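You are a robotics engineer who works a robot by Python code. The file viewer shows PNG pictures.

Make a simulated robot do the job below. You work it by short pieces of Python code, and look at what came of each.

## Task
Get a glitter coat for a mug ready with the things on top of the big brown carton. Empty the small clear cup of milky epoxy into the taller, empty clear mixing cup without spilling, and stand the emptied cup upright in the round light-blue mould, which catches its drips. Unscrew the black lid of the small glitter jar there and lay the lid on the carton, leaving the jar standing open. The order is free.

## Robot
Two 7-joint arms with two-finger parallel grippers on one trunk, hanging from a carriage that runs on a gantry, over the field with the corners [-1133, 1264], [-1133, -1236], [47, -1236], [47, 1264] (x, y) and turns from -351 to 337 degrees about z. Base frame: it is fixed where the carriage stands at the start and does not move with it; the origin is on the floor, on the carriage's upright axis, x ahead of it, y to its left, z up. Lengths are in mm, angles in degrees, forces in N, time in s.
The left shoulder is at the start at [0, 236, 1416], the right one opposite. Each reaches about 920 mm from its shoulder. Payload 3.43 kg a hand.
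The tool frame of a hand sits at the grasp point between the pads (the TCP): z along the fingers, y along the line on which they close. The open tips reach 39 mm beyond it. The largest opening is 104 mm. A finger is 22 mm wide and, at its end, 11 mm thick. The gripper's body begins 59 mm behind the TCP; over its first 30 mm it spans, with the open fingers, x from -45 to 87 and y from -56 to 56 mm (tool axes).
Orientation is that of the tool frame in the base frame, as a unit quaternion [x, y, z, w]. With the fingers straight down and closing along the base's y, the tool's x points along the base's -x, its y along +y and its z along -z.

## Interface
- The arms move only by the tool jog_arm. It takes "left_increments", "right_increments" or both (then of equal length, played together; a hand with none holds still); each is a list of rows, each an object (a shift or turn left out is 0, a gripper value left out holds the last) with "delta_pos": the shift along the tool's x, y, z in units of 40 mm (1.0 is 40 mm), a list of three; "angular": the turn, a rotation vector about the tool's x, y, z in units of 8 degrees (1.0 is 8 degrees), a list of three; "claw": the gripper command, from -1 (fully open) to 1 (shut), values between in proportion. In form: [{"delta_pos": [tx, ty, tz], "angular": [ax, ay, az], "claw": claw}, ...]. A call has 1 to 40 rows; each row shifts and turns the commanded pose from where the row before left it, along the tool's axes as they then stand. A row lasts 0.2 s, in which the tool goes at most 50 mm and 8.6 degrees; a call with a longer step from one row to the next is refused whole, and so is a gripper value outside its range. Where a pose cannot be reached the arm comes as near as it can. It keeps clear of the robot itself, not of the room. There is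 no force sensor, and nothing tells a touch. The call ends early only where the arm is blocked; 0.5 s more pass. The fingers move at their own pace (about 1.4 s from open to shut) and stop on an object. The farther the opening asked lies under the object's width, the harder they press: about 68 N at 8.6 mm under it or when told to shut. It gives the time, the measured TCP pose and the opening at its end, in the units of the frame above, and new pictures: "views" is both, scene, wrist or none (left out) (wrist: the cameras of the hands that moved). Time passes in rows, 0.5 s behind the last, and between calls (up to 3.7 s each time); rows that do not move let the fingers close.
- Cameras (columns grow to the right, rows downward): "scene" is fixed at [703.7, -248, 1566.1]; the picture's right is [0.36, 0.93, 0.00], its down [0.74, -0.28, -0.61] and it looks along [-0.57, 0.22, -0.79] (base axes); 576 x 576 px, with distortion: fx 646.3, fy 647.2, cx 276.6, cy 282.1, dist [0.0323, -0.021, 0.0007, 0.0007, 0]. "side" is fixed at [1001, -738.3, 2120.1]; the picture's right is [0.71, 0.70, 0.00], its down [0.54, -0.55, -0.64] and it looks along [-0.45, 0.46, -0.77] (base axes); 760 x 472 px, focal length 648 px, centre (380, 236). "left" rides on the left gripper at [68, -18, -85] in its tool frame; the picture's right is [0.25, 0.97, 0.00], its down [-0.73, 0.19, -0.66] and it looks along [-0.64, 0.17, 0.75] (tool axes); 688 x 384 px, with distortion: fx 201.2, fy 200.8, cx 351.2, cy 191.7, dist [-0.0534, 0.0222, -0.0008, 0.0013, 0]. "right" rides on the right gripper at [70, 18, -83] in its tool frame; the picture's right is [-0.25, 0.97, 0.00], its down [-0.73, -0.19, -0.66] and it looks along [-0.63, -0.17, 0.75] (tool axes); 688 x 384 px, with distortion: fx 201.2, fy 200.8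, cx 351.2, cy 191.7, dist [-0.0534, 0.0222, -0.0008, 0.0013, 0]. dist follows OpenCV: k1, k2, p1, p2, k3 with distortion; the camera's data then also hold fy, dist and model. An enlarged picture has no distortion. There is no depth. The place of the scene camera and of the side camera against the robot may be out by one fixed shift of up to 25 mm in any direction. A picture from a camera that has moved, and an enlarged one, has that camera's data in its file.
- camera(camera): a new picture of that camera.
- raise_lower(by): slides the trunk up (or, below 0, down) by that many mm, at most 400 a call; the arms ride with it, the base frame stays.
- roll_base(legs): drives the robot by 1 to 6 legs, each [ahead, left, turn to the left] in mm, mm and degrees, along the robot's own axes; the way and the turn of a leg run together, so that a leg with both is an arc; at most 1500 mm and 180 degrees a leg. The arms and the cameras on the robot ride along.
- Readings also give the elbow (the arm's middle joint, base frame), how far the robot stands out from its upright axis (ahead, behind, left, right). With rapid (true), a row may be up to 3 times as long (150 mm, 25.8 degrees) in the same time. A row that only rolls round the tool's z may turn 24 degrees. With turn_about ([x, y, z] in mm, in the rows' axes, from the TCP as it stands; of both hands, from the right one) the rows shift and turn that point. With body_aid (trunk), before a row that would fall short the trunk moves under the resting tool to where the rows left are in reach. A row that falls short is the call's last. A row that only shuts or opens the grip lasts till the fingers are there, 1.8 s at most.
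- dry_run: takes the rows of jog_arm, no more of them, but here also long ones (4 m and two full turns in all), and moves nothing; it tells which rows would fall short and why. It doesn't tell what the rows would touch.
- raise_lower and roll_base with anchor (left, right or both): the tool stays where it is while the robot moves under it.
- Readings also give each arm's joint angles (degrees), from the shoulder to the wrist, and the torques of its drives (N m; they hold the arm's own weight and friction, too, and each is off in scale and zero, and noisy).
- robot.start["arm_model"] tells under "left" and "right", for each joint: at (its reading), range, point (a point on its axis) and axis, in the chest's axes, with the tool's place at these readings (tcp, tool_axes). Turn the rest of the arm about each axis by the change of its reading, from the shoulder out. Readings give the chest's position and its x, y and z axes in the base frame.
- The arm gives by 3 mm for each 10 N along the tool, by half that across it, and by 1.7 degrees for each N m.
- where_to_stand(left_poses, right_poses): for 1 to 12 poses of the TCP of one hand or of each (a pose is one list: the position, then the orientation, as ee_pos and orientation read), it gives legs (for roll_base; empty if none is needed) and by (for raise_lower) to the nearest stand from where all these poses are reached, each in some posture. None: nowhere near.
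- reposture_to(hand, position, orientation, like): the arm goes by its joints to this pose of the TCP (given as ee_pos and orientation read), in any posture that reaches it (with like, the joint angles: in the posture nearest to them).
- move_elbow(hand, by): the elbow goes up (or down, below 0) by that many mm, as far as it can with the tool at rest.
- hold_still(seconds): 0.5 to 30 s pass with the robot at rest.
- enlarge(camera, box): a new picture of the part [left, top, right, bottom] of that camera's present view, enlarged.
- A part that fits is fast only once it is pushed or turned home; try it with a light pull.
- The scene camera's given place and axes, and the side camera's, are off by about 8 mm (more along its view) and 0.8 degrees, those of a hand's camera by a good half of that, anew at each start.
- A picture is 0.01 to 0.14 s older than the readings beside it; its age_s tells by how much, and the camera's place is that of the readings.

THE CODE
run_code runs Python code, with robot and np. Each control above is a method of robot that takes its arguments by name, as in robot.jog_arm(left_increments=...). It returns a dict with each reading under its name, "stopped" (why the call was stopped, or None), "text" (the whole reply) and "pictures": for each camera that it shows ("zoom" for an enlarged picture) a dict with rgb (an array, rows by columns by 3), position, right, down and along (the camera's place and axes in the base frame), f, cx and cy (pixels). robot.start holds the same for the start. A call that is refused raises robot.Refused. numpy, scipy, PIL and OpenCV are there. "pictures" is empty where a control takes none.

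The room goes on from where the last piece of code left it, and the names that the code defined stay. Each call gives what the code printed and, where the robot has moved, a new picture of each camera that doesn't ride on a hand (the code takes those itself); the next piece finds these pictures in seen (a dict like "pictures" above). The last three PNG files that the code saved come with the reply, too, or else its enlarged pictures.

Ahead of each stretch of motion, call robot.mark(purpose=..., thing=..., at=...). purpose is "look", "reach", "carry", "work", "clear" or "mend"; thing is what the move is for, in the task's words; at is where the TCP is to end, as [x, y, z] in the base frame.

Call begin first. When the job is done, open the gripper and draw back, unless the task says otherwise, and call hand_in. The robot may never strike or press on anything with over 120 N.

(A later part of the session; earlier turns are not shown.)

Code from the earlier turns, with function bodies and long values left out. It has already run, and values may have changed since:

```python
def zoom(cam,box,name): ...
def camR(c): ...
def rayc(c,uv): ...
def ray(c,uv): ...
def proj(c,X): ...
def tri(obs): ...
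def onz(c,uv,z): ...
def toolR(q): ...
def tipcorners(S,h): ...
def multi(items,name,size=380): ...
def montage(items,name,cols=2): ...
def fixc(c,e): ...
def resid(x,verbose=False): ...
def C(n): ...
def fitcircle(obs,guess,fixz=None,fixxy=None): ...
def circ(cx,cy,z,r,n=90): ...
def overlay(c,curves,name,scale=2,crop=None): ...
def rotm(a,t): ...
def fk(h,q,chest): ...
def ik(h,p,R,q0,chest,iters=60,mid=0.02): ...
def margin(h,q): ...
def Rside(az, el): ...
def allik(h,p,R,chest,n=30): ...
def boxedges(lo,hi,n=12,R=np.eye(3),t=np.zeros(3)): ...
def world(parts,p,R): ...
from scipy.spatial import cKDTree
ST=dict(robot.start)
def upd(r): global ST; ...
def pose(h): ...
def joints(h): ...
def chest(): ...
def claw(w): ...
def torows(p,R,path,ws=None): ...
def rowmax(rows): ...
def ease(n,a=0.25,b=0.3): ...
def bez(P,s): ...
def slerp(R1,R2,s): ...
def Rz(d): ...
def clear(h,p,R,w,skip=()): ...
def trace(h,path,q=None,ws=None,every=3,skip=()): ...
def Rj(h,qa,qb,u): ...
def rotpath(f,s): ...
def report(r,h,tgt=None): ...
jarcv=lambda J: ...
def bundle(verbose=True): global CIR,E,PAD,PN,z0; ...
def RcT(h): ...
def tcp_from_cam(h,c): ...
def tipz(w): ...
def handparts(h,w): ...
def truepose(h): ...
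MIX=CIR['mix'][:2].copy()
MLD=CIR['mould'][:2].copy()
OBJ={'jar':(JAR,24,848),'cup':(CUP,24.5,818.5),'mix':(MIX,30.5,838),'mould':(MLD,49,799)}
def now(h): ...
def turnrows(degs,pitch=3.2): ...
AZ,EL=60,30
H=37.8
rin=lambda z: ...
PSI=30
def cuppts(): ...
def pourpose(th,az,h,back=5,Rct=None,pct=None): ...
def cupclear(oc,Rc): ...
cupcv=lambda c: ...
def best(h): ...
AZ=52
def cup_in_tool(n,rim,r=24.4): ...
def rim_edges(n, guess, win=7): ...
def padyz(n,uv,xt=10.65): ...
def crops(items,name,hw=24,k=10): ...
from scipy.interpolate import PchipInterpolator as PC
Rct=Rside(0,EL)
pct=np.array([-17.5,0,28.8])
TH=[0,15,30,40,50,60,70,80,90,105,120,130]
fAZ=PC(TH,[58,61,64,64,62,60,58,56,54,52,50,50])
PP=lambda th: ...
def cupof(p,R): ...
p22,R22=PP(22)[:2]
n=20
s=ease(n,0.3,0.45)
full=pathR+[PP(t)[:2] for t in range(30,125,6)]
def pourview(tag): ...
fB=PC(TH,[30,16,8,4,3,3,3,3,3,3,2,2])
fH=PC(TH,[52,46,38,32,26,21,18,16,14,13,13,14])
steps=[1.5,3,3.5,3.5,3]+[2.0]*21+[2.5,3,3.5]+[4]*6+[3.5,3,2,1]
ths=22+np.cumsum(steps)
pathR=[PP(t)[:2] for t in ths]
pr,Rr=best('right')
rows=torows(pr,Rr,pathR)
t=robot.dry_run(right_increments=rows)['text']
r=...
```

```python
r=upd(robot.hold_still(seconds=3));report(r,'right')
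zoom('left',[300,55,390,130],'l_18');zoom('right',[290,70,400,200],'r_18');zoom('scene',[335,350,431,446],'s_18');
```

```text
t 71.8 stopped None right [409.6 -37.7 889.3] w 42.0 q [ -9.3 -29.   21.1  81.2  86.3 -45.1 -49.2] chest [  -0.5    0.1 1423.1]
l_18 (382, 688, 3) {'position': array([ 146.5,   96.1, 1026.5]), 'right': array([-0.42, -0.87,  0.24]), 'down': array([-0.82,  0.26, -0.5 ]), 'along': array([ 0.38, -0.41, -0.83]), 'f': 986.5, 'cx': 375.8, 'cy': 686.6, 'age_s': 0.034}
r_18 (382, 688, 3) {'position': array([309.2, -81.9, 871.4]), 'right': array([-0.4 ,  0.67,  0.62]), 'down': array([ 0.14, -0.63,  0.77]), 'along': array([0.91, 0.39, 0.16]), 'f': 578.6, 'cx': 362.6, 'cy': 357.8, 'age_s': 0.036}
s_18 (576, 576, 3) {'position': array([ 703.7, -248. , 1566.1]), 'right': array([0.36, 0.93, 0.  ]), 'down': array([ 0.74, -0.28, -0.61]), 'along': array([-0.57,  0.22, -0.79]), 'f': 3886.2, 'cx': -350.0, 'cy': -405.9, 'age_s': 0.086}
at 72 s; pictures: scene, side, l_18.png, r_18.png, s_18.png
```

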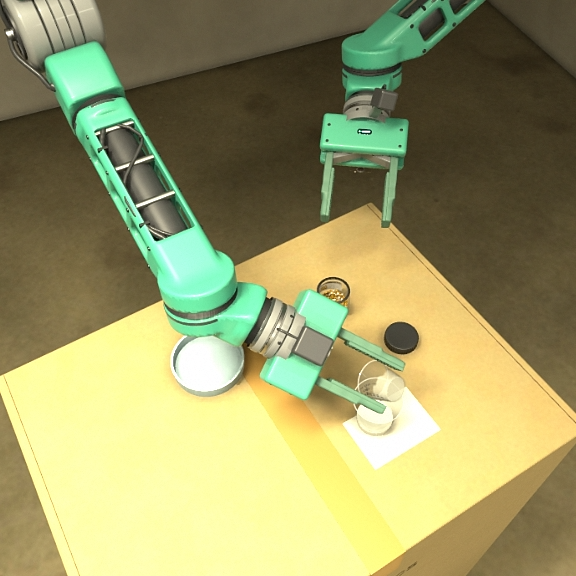

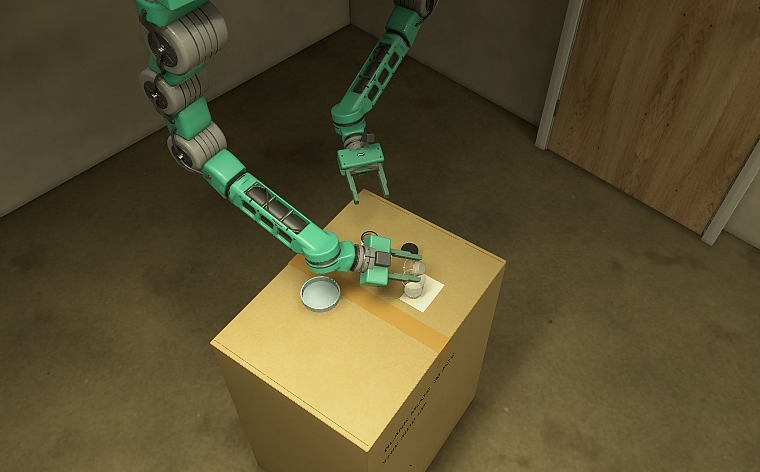

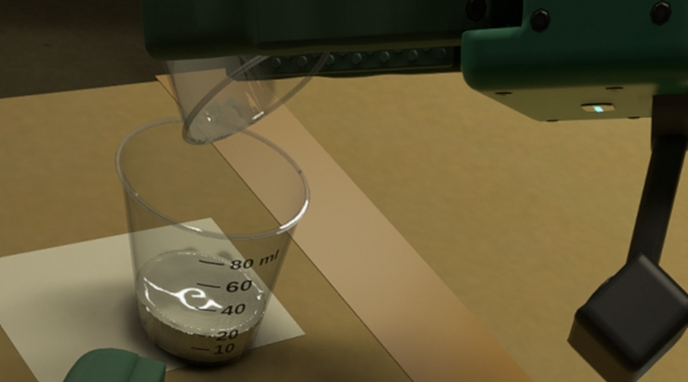

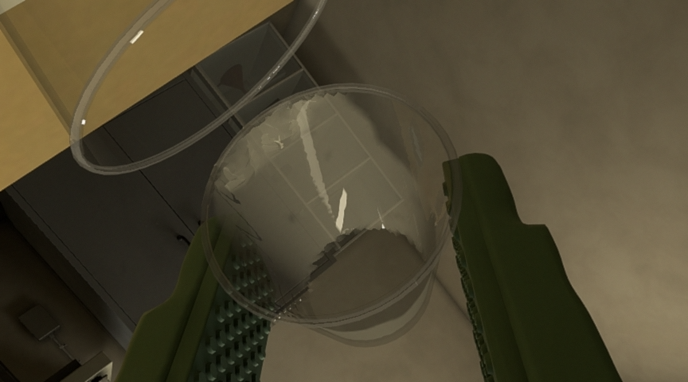

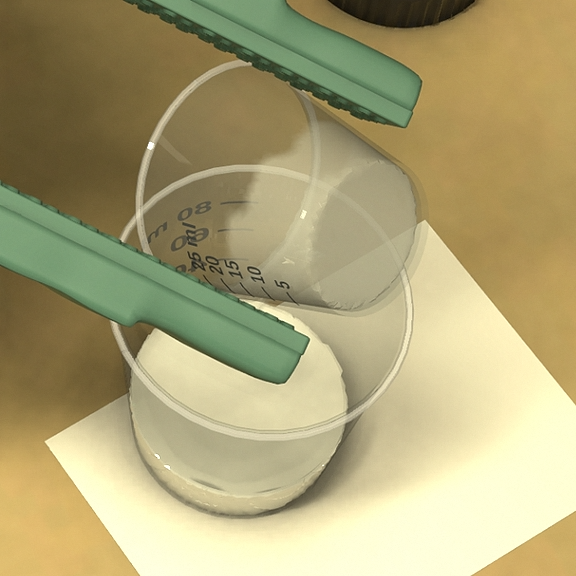

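```python
zoom('left',[308,95,368,130],'l_19')
lv=fitcircle({'s_18':[(130,392),(347,405),(243,497)],'l_18':[(138,285),(267,300),(215,336)]},[*MIX,795,22],fixxy=MIX);print(lv)
print('floor of mould',fitcircle({'s_mould':[(300,141),(94,315),(180,182),(440,188)],'d_cup':[(313,89),(228,152)],'l_mould2':[(230,103),(436,270)]},[*MLD,783,44],fixxy=MLD))
zoom('scene',[160,312,256,408],'s_m2');overlay(C('s_m2'),[circ(*MLD,798.1,48.9),circ(*MLD,783,43.8)],'o1',1)
```

```text
l_19 (382, 688, 3) {'position': array([ 146.5,   96.1, 1026.5]), 'right': array([-0.42, -0.87,  0.24]), 'down': array([-0.82,  0.26, -0.5 ]), 'along': array([ 0.38, -0.41, -0.83]), 'f': 1972.9, 'cx': 476.4, 'cy': 977.1, 'age_s': 0.034}
(array([416.35, -25.14, 795.05,  22.46]), np.float64(0.7088138900058496))
floor of mould (array([ 260.11, -193.42,  781.69,   45.39]), np.float64(1.4446746789012508))
s_m2 (576, 576, 3) {'position': array([ 703.7, -248. , 1566.1]), 'right': array([0.36, 0.93, 0.  ]), 'down': array([ 0.74, -0.28, -0.61]), 'along': array([-0.57,  0.22, -0.79]), 'f': 3882.7, 'cx': 699.6, 'cy': -178.9, 'age_s': 0.086}
at 72 s; pictures: l_19.png, s_m2.png, o1.png
```

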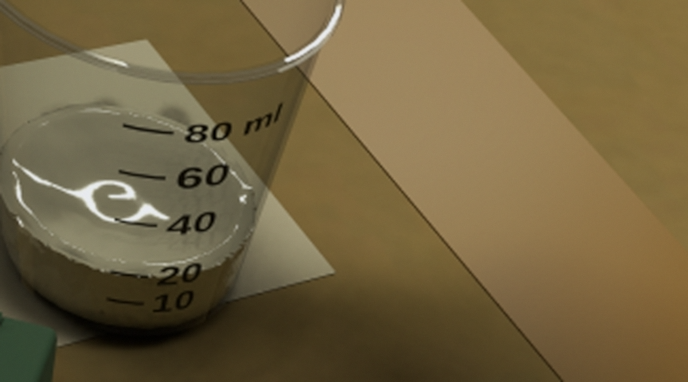

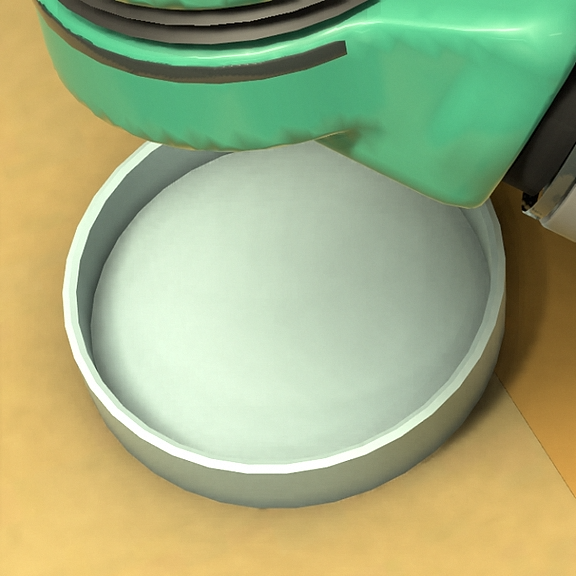

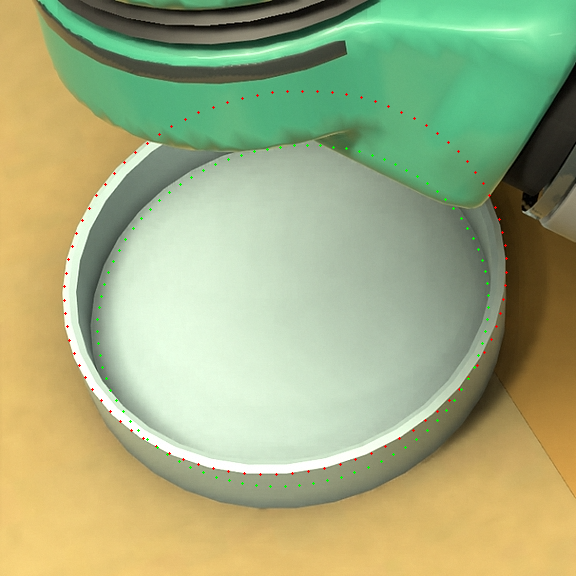

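```python
pr,Rr=best('right')
AZM=48;RM=Rside(AZM,EL);RcM=RM@Rct.T
pM=np.r_[MLD,782.3]+RcM@pct;print(pM)
pd=np.array([np.cos(np.radians(PSI)),np.sin(np.radians(PSI)),0]);lipT=Rct.T@(24*pd+[0,0,H]-pct)
lip0=pr+Rr@lipT;lipM=pM+RM@lipT
n=39;nr=23
sr=np.r_[ease(nr,0.15,0.2),np.ones(n-nr)]
m0=12;sm=np.r_[np.zeros(m0),ease(n-m0,0.3,0.55)]
rise=np.r_[ease(15,0.3,0.4),np.ones(n-15)]
lipH=np.r_[MIX+[0,-4],892.]
pathR=[]
for a,b,c in zip(sr,sm,rise):
    R=slerp(Rr,RM,a)
    lip=bez([lipH,lipH+[-50,-75,12],lipM+[15,15,95],lipM+[0,0,55],lipM],b)+(lip0-lipH)*(1-c)
    pathR.append((lip-R@lipT,R))
trace('right',pathR,ws=[42]*n,every=2,skip=('mould',))
T=cKDTree(np.vstack(list(world(handparts('left',66),*best('left')).values())))
print('left',[round(T.query(np.vstack(list(world(handparts('right',42),*b).values())))[0].min()) for b in pathR])
print('cup-mix',[round(cupclear(*cupof(p,R))) for p,R in pathR])
print('tilt',[round(np.degrees(np.arccos(min(1,cupof(p,R)[1][2,2])))) for p,R in pathR])
print('base',[(round(np.hypot(*(cupof(p,R)[0][:2]-MLD))),round(cupof(p,R)[0][2])) for p,R in pathR[-16:]])
def mouldclear(p,R,w):
    X=np.vstack(list(world(handparts('right',w),p,R).values()));r_=np.hypot(*(X[:,:2]-MLD).T)
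    return round(np.hypot(np.maximum(np.abs(r_-47.2)-1.8,0),np.maximum(X[:,2]-798.2,0)).min(),1),round(X[:,2].min()-782.5,1)
print([mouldclear(*b,42) for b in pathR[-8:]],mouldclear(pM,RM,56))
rows=torows(pr,Rr,pathR);print(rowmax(rows))
t=robot.dry_run(right_increments=rows)['text'];print(t)
```

```text
[ 248.4  -206.43  811.1 ]
0 [410. -38. 890.] [ -9. -25.  14.  86.  85. -46. -47.] err 0.0 0.0 {'top': 74, 'jar': 59, 'mix': 18, 'lid': 117}
2 [413. -42. 893.] [ -9. -23.   9.  89.  84. -46. -36.] err 0.0 0.0 {'top': 76, 'jar': 59, 'mix': 18, 'lid': 127}
4 [417. -48. 897.] [ -8. -23.   9.  90.  83. -46. -19.] err 0.0 0.0 {'top': 77, 'jar': 67, 'mix': 19, 'lid': 143}
6 [420. -54. 901.] [ -7. -24.   9.  91.  81. -46.  -1.] err 0.0 0.0 {'top': 79, 'jar': 84, 'mix': 21, 'lid': 144}
8 [422. -60. 904.] [ -7. -24.   9.  92.  78. -46.  17.] err 0.0 0.0 {'top': 83, 'jar': 108, 'mix': 25, 'lid': 142}
10 [421. -65. 905.] [ -6. -24.   9.  93.  76. -46.  35.] err 0.0 0.0 {'top': 83, 'jar': 117, 'mix': 26, 'lid': 139}
12 [418. -70. 902.] [ -6. -25.  10.  94.  75. -47.  53.] err 0.0 0.0 {'top': 80, 'jar': 110, 'mix': 22, 'lid': 136}
14 [408. -81. 898.] [ -4. -26.   9.  95.  75. -49.  69.] err 0.0 0.0 {'top': 78, 'jar': 107, 'mix': 22, 'lid': 135}
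16 [389. -98. 895.] [ -0. -29.   9.  98.  76. -53.  84.] err 0.0 0.0 {'top': 79, 'jar': 111, 'mix': 37, 'lid': 139}
18 [ 361. -121.  894.] [  5. -33.   8. 101.  79. -59.  98.] err 0.0 0.0 {'top': 84, 'jar': 111, 'mix': 67, 'lid': 150}
20 [ 327. -146.  893.] [ 13. -37.   7. 105.  82. -68. 105.] err 0.0 0.0 {'top': 88, 'jar': 106, 'mix': 103, 'lid': 169}
22 [ 299. -168.  889.] [ 22. -39.   5. 107.  86. -76. 106.] err 0.0 0.0 {'top': 86, 'jar': 111, 'mix': 134, 'lid': 190}
24 [ 277. -185.  880.] [ 30. -40.   4. 106.  88. -83. 103.] err 0.0 0.0 {'top': 77, 'jar': 118, 'mix': 158, 'lid': 205}
26 [ 262. -195.  867.] [ 35. -40.   4. 105.  89. -88. 100.] err 0.0 0.0 {'top': 64, 'jar': 125, 'mix': 172, 'lid': 213}
28 [ 255. -201.  853.] [ 38. -39.   3. 102.  90. -90.  98.] err 0.0 0.0 {'top': 50, 'jar': 129, 'mix': 180, 'lid': 217}
30 [ 251. -204.  840.] [ 40. -37.   3. 100.  90. -91.  96.] err 0.0 0.0 {'top': 36, 'jar': 132, 'mix': 185, 'lid': 218}
32 [ 249. -206.  828.] [ 41. -36.   3.  97.  90. -91.  94.] err 0.0 0.0 {'top': 24, 'jar': 134, 'mix': 187, 'lid': 218}
34 [ 249. -206.  819.] [ 41. -36.   3.  95.  90. -90.  92.] err 0.0 0.0 {'top': 15, 'jar': 134, 'mix': 188, 'lid': 217}
36 [ 248. -206.  813.] [ 41. -35.   3.  93.  90. -90.  92.] err 0.0 0.0 {'top': 10, 'jar': 134, 'mix': 188, 'lid': 217}
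38 [ 248. -206.  811.] [ 41. -35.   3.  93.  90. -90.  91.] err 0.0 0.0 {'top': 8, 'jar': 134, 'mix': 188, 'lid': 217}
left [124, 120, 114, 108, 103, 101, 103, 105, 107, 113, 122, 132, 143, 153, 149, 146, 144, 141, 140, 142, 146, 151, 158, 163, 165, 168, 172, 175, 179, 183, 186, 189, 192, 195, 197, 199, 200, 201, 201]
cup-mix [23, 23, 24, 25, 28, 30, 33, 36, 39, 40, 39, 37, 34, 32, 30, 30, 35, 43, 57, 73, 92, 109, 125, 138, 149, 157, 162, 166, 169, 171, 173, 174, 174, 175, 175, 176, 176, 176, 176]
tilt [121, 119, 116, 111, 106, 101, 95, 89, 82, 76, 69, 62, 55, 48, 41, 34, 27, 19, 13, 7, 3, 1, 0, 0, 0, 0, 0, 0, 0, 0, 0, 0, 0, 0, 0, 0, 0, 0, 0]
base [(48, 856), (36, 851), (26, 845), (18, 839), (12, 832), (8, 824), (5, 817), (3, 811), (2, 805), (1, 799), (0, 794), (0, 790), (0, 787), (0, 784), (0, 783), (0, 782)]
[(np.float64(17.6), np.float64(27.4)), (np.float64(14.6), np.float64(21.8)), (np.float64(13.4), np.float64(16.9)), (np.float64(10.5), np.float64(12.7)), (np.float64(7.4), np.float64(9.5)), (np.float64(5.3), np.float64(7.1)), (np.float64(4.2), np.float64(5.7)), (np.float64(3.9), np.float64(5.2))] (np.float64(1.3), np.float64(3.9))
(np.float64(20.961601842656247), np.float64(8.076187715609564))
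every row is in reach
at 72 s; pictures: scene, side
```

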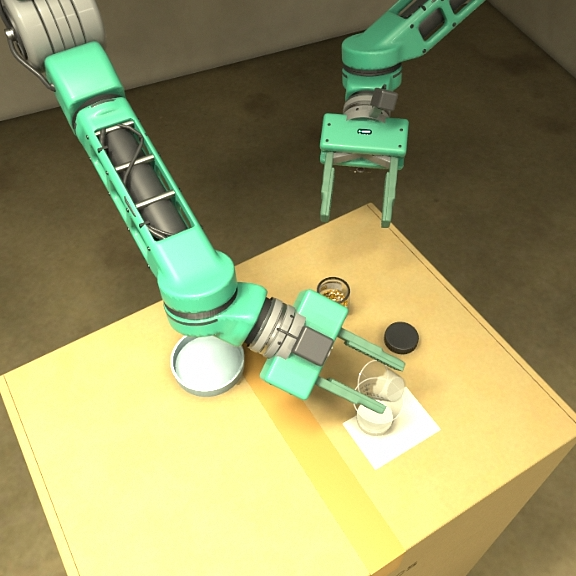

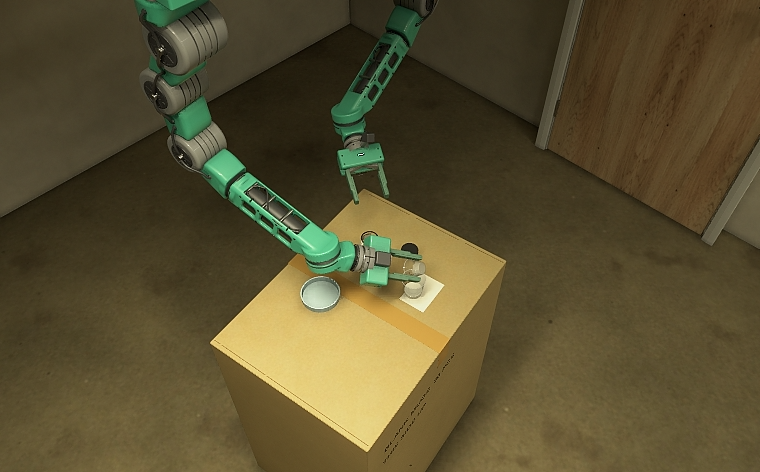

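```python
fwm=np.array([np.cos(np.radians(AZM)),np.sin(np.radians(AZM)),0])
for sh in(0,4,6,8,10):
    p=pM+sh*fwm
    print(sh,mouldclear(p,RM,42),mouldclear(p,RM,55),[mouldclear(p+k*(np.array([0,0,1.])-0.55*fwm),RM,55)[0] for k in(3,6,10,15,20)])
```

```text
0 (np.float64(3.9), np.float64(5.2)) (np.float64(1.4), np.float64(4.0)) [np.float64(3.8), np.float64(5.0), np.float64(6.2), np.float64(7.3), np.float64(10.3)]
4 (np.float64(5.5), np.float64(5.2)) (np.float64(1.4), np.float64(4.0)) [np.float64(4.4), np.float64(6.1), np.float64(6.8), np.float64(7.6), np.float64(10.7)]
6 (np.float64(6.3), np.float64(5.2)) (np.float64(1.5), np.float64(4.0)) [np.float64(4.4), np.float64(5.8), np.float64(6.6), np.float64(7.7), np.float64(10.8)]
8 (np.float64(7.0), np.float64(5.2)) (np.float64(1.8), np.float64(4.0)) [np.float64(4.3), np.float64(5.3), np.float64(6.3), np.float64(7.6), np.float64(10.8)]
10 (np.float64(7.6), np.float64(5.2)) (np.float64(2.0), np.float64(4.0)) [np.float64(3.6), np.float64(4.7), np.float64(6.0), np.float64(7.4), np.float64(10.8)]
at 72 s; pictures: none, as the robot has not moved
```

```python
pM=np.r_[MLD,782.3]+RcM@pct+7*fwm
hov=pM+[0,0,28];lipM=hov+RM@lipT
n=33;nr=23
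sr=np.r_[ease(nr,0.15,0.2),np.ones(n-nr)]
m0=12;sm=np.r_[np.zeros(m0),ease(n-m0,0.35,0.5)]
rise=np.r_[ease(15,0.3,0.4),np.ones(n-15)]
pathR=[]
for a,b,c in zip(sr,sm,rise):
    R=slerp(Rr,RM,a)
    lip=bez([lipH,lipH+[-55,-80,12],lipM+[8,8,50],lipM],b)+(lip0-lipH)*(1-c)
    pathR.append((lip-R@lipT,R))
print('cup-mix',min(round(cupclear(*cupof(p,R))) for p,R in pathR),{k:min(clear('right',p,R,42)[k] for p,R in pathR) for k in('top','jar','mix','mould','lid')})
rows=torows(pr,Rr,pathR);print(rowmax(rows))
t=robot.dry_run(right_increments=rows)['text'];print(t)
if t.startswith('every row is in reach'):
    robot.mark(purpose='carry',thing='emptied small cup, to the light-blue mould',at=[float(v) for v in pM])
    r=upd(robot.jog_arm(right_increments=rows,views='none'));report(r,'right',(hov,RM));print(now('right')[0]-hov)
    zoom('right',[270,80,430,220],'r_20');zoom('scene',[150,300,270,420],'s_20');zoom('scene',[335,365,447,477],'s_mix2')
    overlay(C('r_20'),[circ(*MLD,798.1,48.9)],'r_20',1)
```

```text
cup-mix 23 {'top': 36, 'jar': 58, 'mix': 18, 'mould': 17, 'lid': 117}
(np.float64(22.37344519019753), np.float64(8.076187715609564))
every row is in reach
t 78.7 stopped None right [ 252.3 -201.   838.3] w 42.0 q [ 39.  -54.3  34.3  82.1  89.9 -88.1  92.6] chest [  -0.4   -0.1 1414.5]
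  err [-0.79  0.23 -0.8 ] [-0.04  0.18 -0.19]
[0.14 1.13 0.6 ]
r_20 (382, 688, 3) {'position': array([ 241.4, -240.4,  941.1]), 'right': array([ 0.63, -0.74, -0.22]), 'down': array([-0.77, -0.57, -0.3 ]), 'along': array([ 0.1 ,  0.36, -0.93]), 'f': 537.6, 'cx': 347.9, 'cy': 305.4, 'age_s': 0.026}
s_20 (576, 576, 3) {'position': array([ 703.7, -248. , 1566.1]), 'right': array([0.36, 0.93, 0.  ]), 'down': array([ 0.74, -0.28, -0.61]), 'along': array([-0.57,  0.22, -0.79]), 'f': 3105.1, 'cx': 607.6, 'cy': -85.2, 'age_s': 0.076}
s_mix2 (576, 576, 3) {'position': array([ 703.7, -248. , 1566.1]), 'right': array([0.36, 0.93, 0.  ]), 'down': array([ 0.74, -0.28, -0.61]), 'along': array([-0.57,  0.22, -0.79]), 'f': 3332.2, 'cx': -299.7, 'cy': -424.6, 'age_s': 0.076}
at 79 s; pictures: scene, side, s_20.png, s_mix2.png, r_20.png
```

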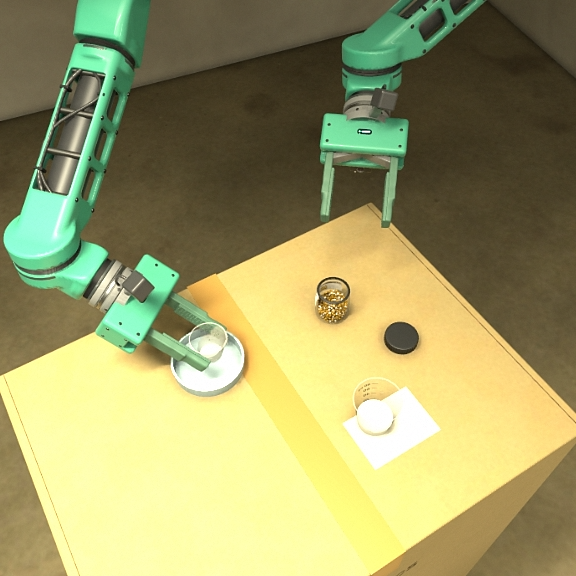

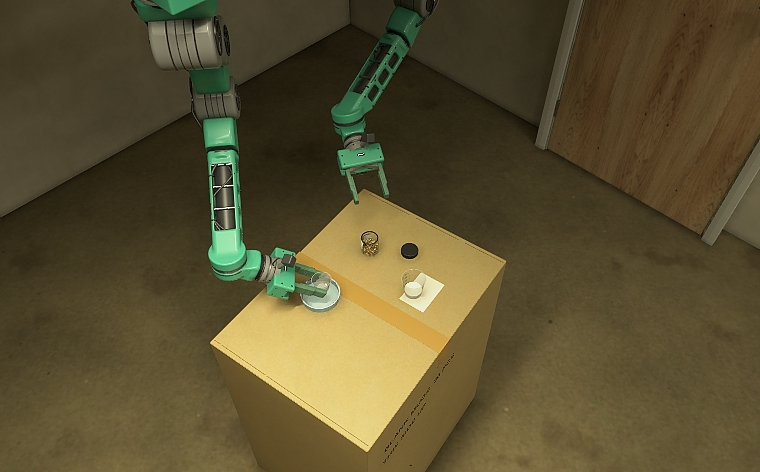

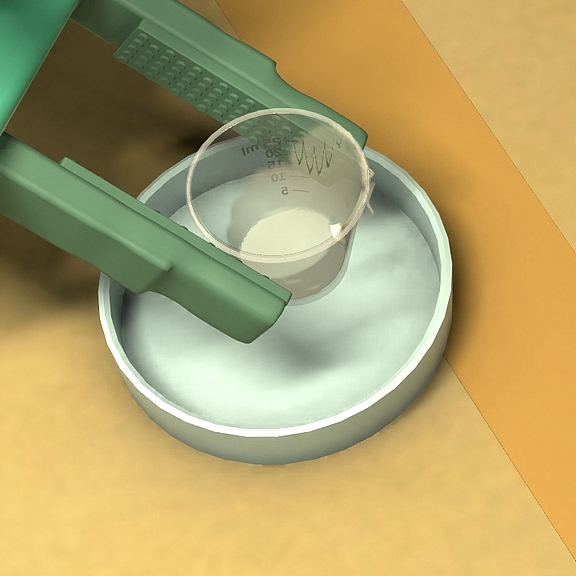

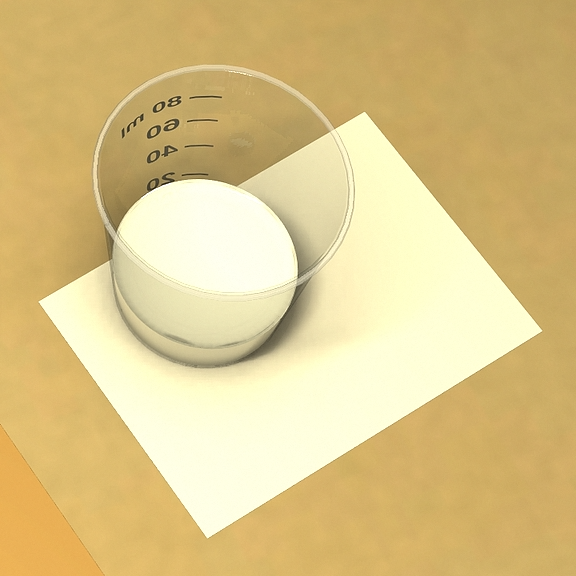

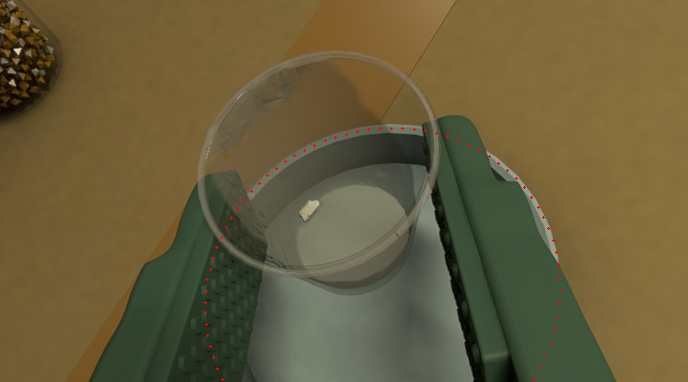

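```python
pr,Rr=best('right')
s=ease(6,0.25,0.65)
d=pM-pr;d[:2]=0.6*fwm[:2];print(d)
r=upd(robot.jog_arm(right_increments=torows(pr,Rr,[(pr+d*a,Rr) for a in s]),views='none'));report(r,'right',(pM,RM));print(now('right')[0]-pM,ST['right_joint torques'])
zoom('right',[270,80,430,220],'r_21');zoom('scene',[160,312,256,408],'s_21');zoom('side',[280,260,360,320],'d_21');
```

```text
[  0.4    0.45 -27.9 ]
t 80.7 stopped None right [ 253.1 -201.   810.9] w 42.0 q [ 38.7 -50.1  32.   77.   90.2 -86.   88.8] chest [  -0.3   -0.1 1414.5]
  err [ 0.01  0.23 -0.2 ] [ 0.11  0.08 -0.12]
[1.54 0.02 2.43] [-0.61, -1.68, 6.75, 6.7, 0.48, -0.07, 0.0]
r_21 (382, 688, 3) {'position': array([ 242.4, -241.4,  914.8]), 'right': array([ 0.63, -0.74, -0.22]), 'down': array([-0.77, -0.56, -0.3 ]), 'along': array([ 0.1 ,  0.36, -0.93]), 'f': 537.6, 'cx': 347.9, 'cy': 305.4, 'age_s': 0.048}
s_21 (576, 576, 3) {'position': array([ 703.7, -248. , 1566.1]), 'right': array([0.36, 0.93, 0.  ]), 'down': array([ 0.74, -0.28, -0.61]), 'along': array([-0.57,  0.22, -0.79]), 'f': 3882.7, 'cx': 699.6, 'cy': -178.9, 'age_s': 0.072}
d_21 (472, 760, 3) {'position': array([1001. , -738.3, 2120.1]), 'right': array([0.71, 0.7 , 0.  ]), 'down': array([ 0.54, -0.55, -0.64]), 'along': array([-0.45,  0.46, -0.77]), 'f': 5100.8, 'cx': 852.0, 'cy': -188.8, 'age_s': 0.069}
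at 82 s; pictures: scene, side, r_21.png, s_21.png, d_21.png
```

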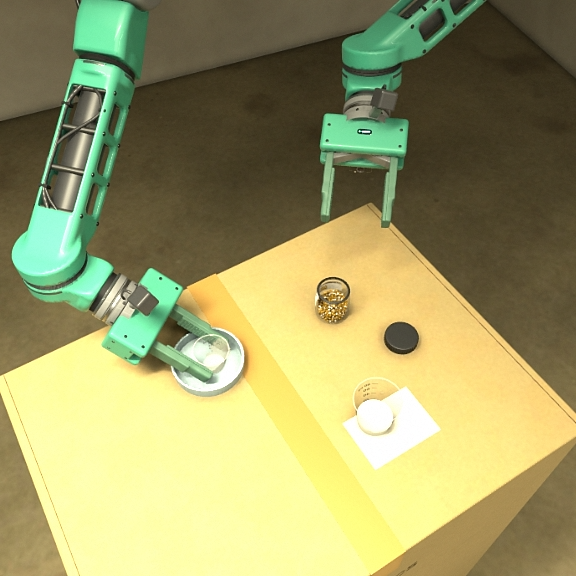

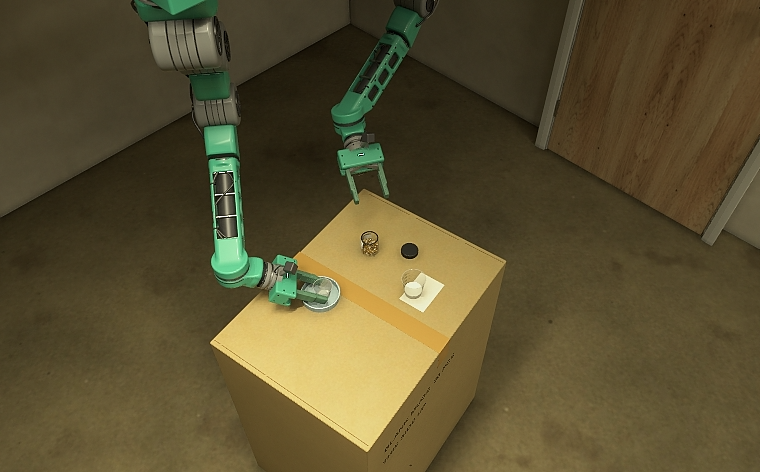

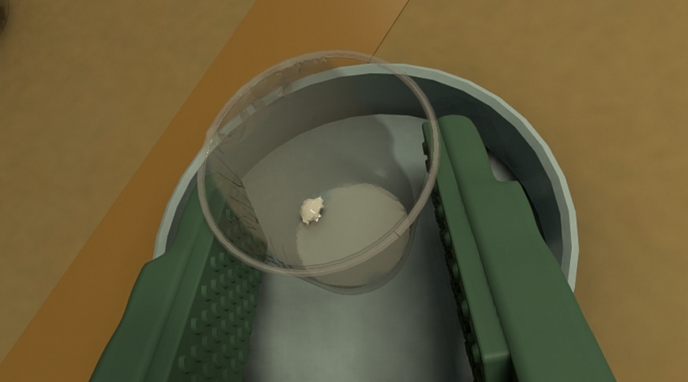

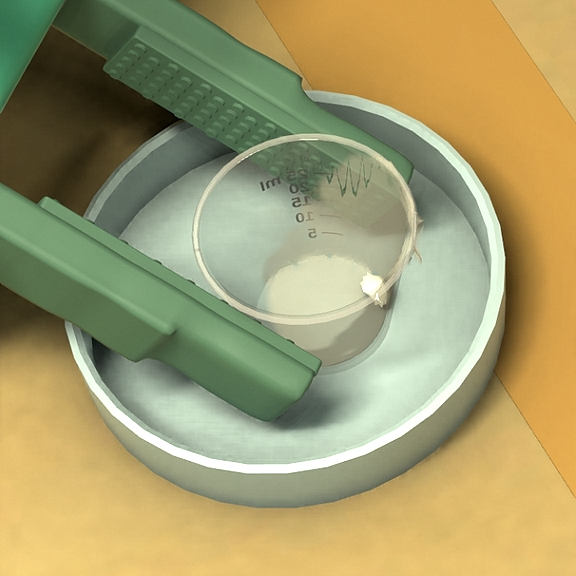

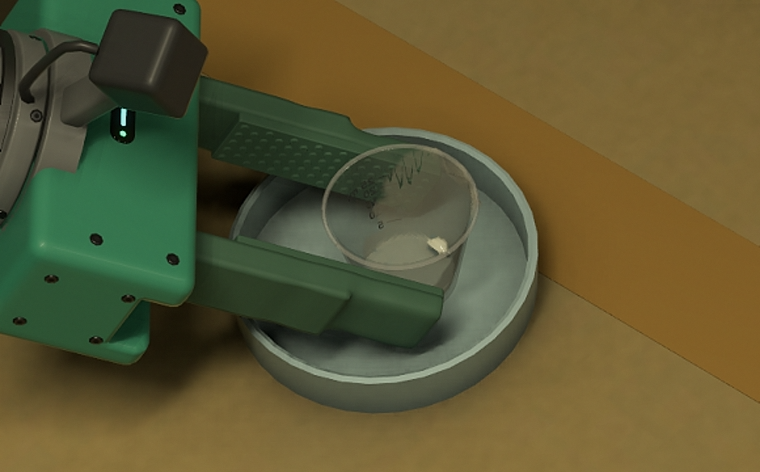

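```python
cr,e=fitcircle({'s_21':[(192,236),(310,133),(418,222),(298,324)],'d_21':[(321,207),(400,144),(479,205),(400,270)],'r_21':[(197,178),(341,50),(440,145),(305,278)]},[265,-188,820,24.3]);print(cr,e)
ml,e=fitcircle({'s_21':[(64,300),(320,91),(506,265),(272,474)],'d_21':[(538,252),(380,384),(390,127)],'r_21':[(380,62),(578,250),(154,250)]},[260,-193,798,48.9]);print(ml,e)
print('cup base above carton by mould rim reference',cr[2]-37.8-(ml[2]-18.1),'offset',cr[:2]-ml[:2])
```

```text
[ 265.34 -188.36  823.08   24.21] 0.7150791895832853
[ 260.97 -194.    799.51   48.78] 0.49444927999746824
cup base above carton by mould rim reference 3.876246084664672 offset [4.37 5.64]
at 82 s; pictures: none, as the robot has not moved
```

```python
pr,Rr=best('right')
endp=pr-45*fwm+[0,0,125]
n=13;s=ease(n,0.45,0.35)
path=[(pr,Rr)]*4+[(bez([pr,pr+[0,0,45]-22*fwm,endp],a),Rr) for a in s]
ws=[47,52,52,52]+[52]*2+[58]*3+[104]*(n-5)
print([(round(p[2]-pr[2]),w,mouldclear(p,R,w)[0]) for (p,R),w in zip(path,ws)])
rows=torows(pr,Rr,path,ws);print(rowmax(rows))
t=robot.dry_run(right_increments=rows)['text'];print(t)
if t.startswith('every row is in reach'):
    robot.mark(purpose='clear',thing='emptied small cup in the light-blue mould',at=[float(v) for v in endp])
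    r=upd(robot.jog_arm(right_increments=rows,views='none'));report(r,'right',(endp,Rr))
    zoom('right',[270,80,430,220],'r_22');zoom('side',[285,215,460,365],'d_22');zoom('scene',[160,255,450,545],'s_22')
```

```text
[(0, 47, np.float64(5.1)), (0, 52, np.float64(3.3)), (0, 52, np.float64(3.3)), (0, 52, np.float64(3.3)), (1, 52, np.float64(4.1)), (4, 52, np.float64(6.1)), (9, 58, np.float64(4.3)), (17, 58, np.float64(7.7)), (27, 58, np.float64(17.1)), (41, 104, np.float64(26.0)), (57, 104, np.float64(41.6)), (73, 104, np.float64(58.4)), (91, 104, np.float64(75.8)), (105, 104, np.float64(90.5)), (116, 104, np.float64(101.4)), (123, 104, np.float64(108.1)), (125, 104, np.float64(110.3))]
(np.float64(18.22880946035135), np.float64(0.0))
every row is in reach
t 86.5 stopped None right [ 223.  -232.7  935.5] w 104.1 q [  53.8  -59.6   28.5  108.    95.7 -114.   110.6] chest [  -0.2    1.3 1404.9]
  err [-0.61  1.79 -1.66] [ 0.08  0.08 -0.07]
r_22 (382, 688, 3) {'position': array([ 212. , -273.6, 1038.1]), 'right': array([ 0.63, -0.74, -0.22]), 'down': array([-0.77, -0.56, -0.3 ]), 'along': array([ 0.1 ,  0.36, -0.93]), 'f': 537.6, 'cx': 347.9, 'cy': 305.4, 'age_s': 0.019}
d_22 (472, 760, 3) {'position': array([1001. , -738.3, 2120.1]), 'right': array([0.71, 0.7 , 0.  ]), 'down': array([ 0.54, -0.55, -0.64]), 'along': array([-0.45,  0.46, -0.77]), 'f': 2040.3, 'cx': 403.6, 'cy': 66.1, 'age_s': 0.098}
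s_22 (576, 576, 3) {'position': array([ 703.7, -248. , 1566.1]), 'right': array([0.36, 0.93, 0.  ]), 'down': array([ 0.74, -0.28, -0.61]), 'along': array([-0.57,  0.22, -0.79]), 'f': 1286.1, 'cx': 231.8, 'cy': 55.2, 'age_s': 0.035}
at 86 s; pictures: scene, side, r_22.png, d_22.png, s_22.png
```

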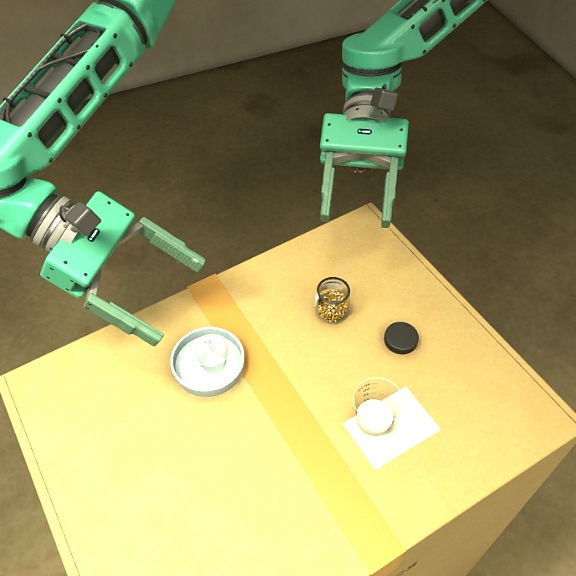

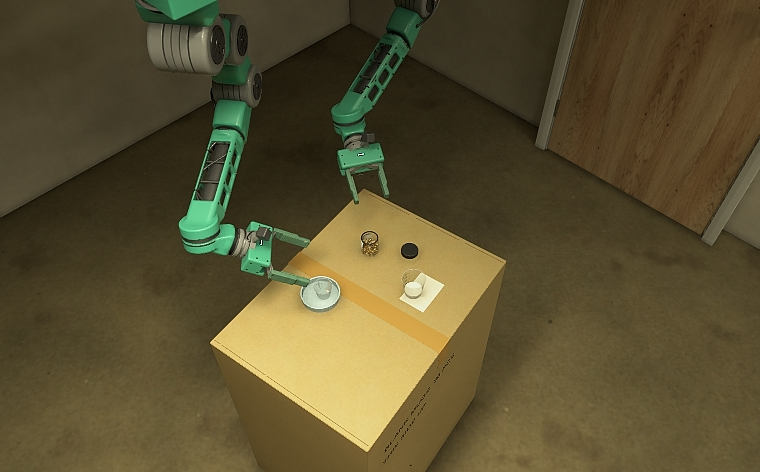

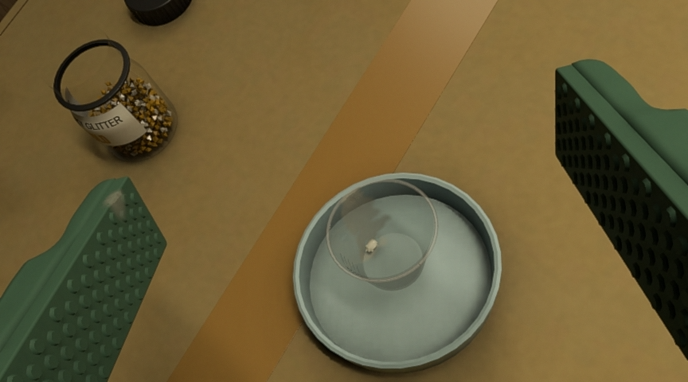

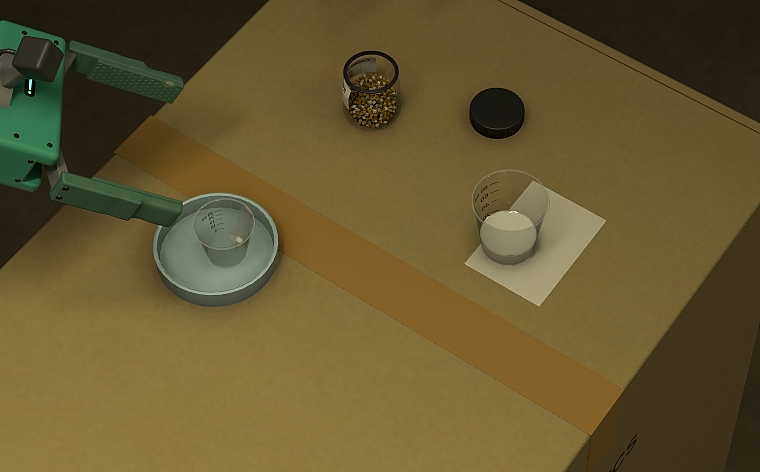

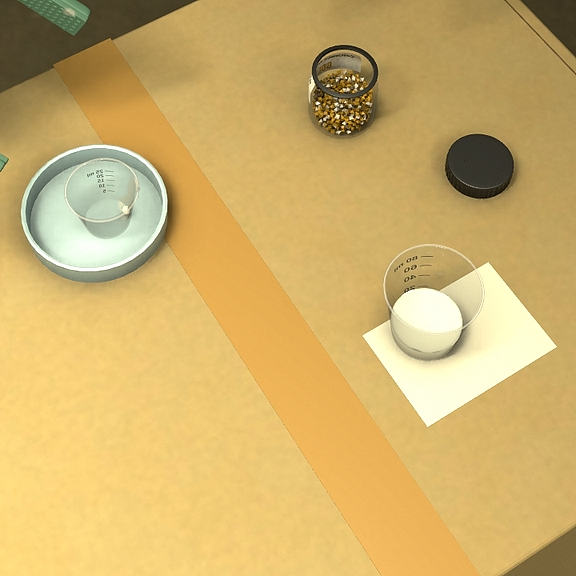

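```python
zoom('scene',[160,312,256,408],'s_23');zoom('left',[220,60,480,230],'l_23');zoom('right',[255,140,325,200],'r_23');
```

```text
s_23 (576, 576, 3) {'position': array([ 703.7, -248. , 1566.1]), 'right': array([0.36, 0.93, 0.  ]), 'down': array([ 0.74, -0.28, -0.61]), 'along': array([-0.57,  0.22, -0.79]), 'f': 3882.7, 'cx': 699.6, 'cy': -178.9, 'age_s': 0.035}
l_23 (382, 688, 3) {'position': array([ 146.5,   96.2, 1026.6]), 'right': array([-0.42, -0.87,  0.24]), 'down': array([-0.82,  0.26, -0.5 ]), 'along': array([ 0.38, -0.41, -0.83]), 'f': 438.4, 'cx': 347.7, 'cy': 296.4, 'age_s': 0.05}
r_23 (382, 688, 3) {'position': array([ 212. , -273.6, 1038.1]), 'right': array([ 0.63, -0.74, -0.22]), 'down': array([-0.77, -0.56, -0.3 ]), 'along': array([ 0.1 ,  0.36, -0.93]), 'f': 1259.3, 'cx': 732.3, 'cy': 329.2, 'age_s': 0.019}
at 86 s; pictures: s_23.png, l_23.png, r_23.png
```

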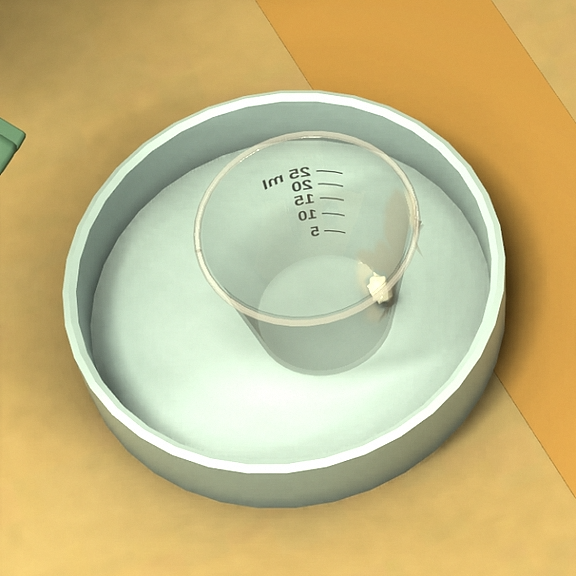

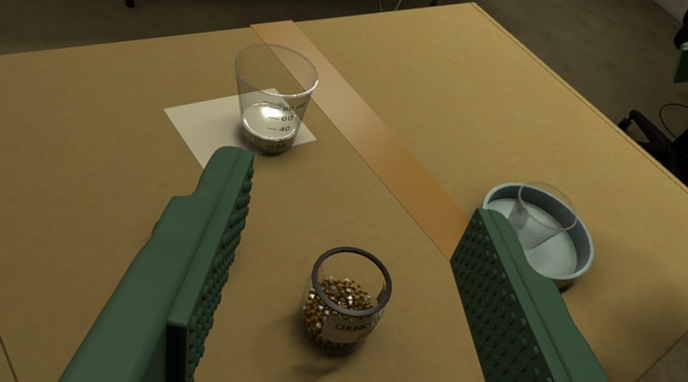

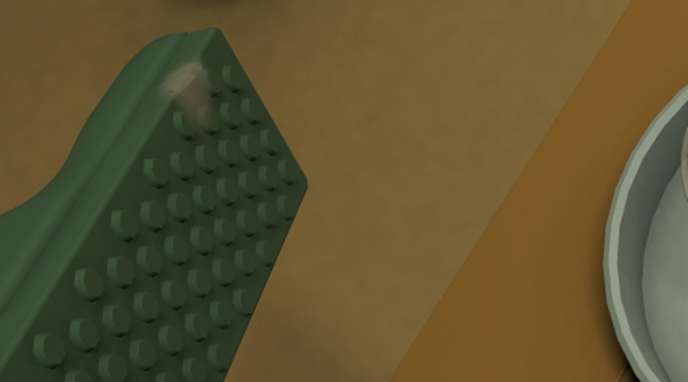

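Request:
hand_in()

```text
Handed in.
```

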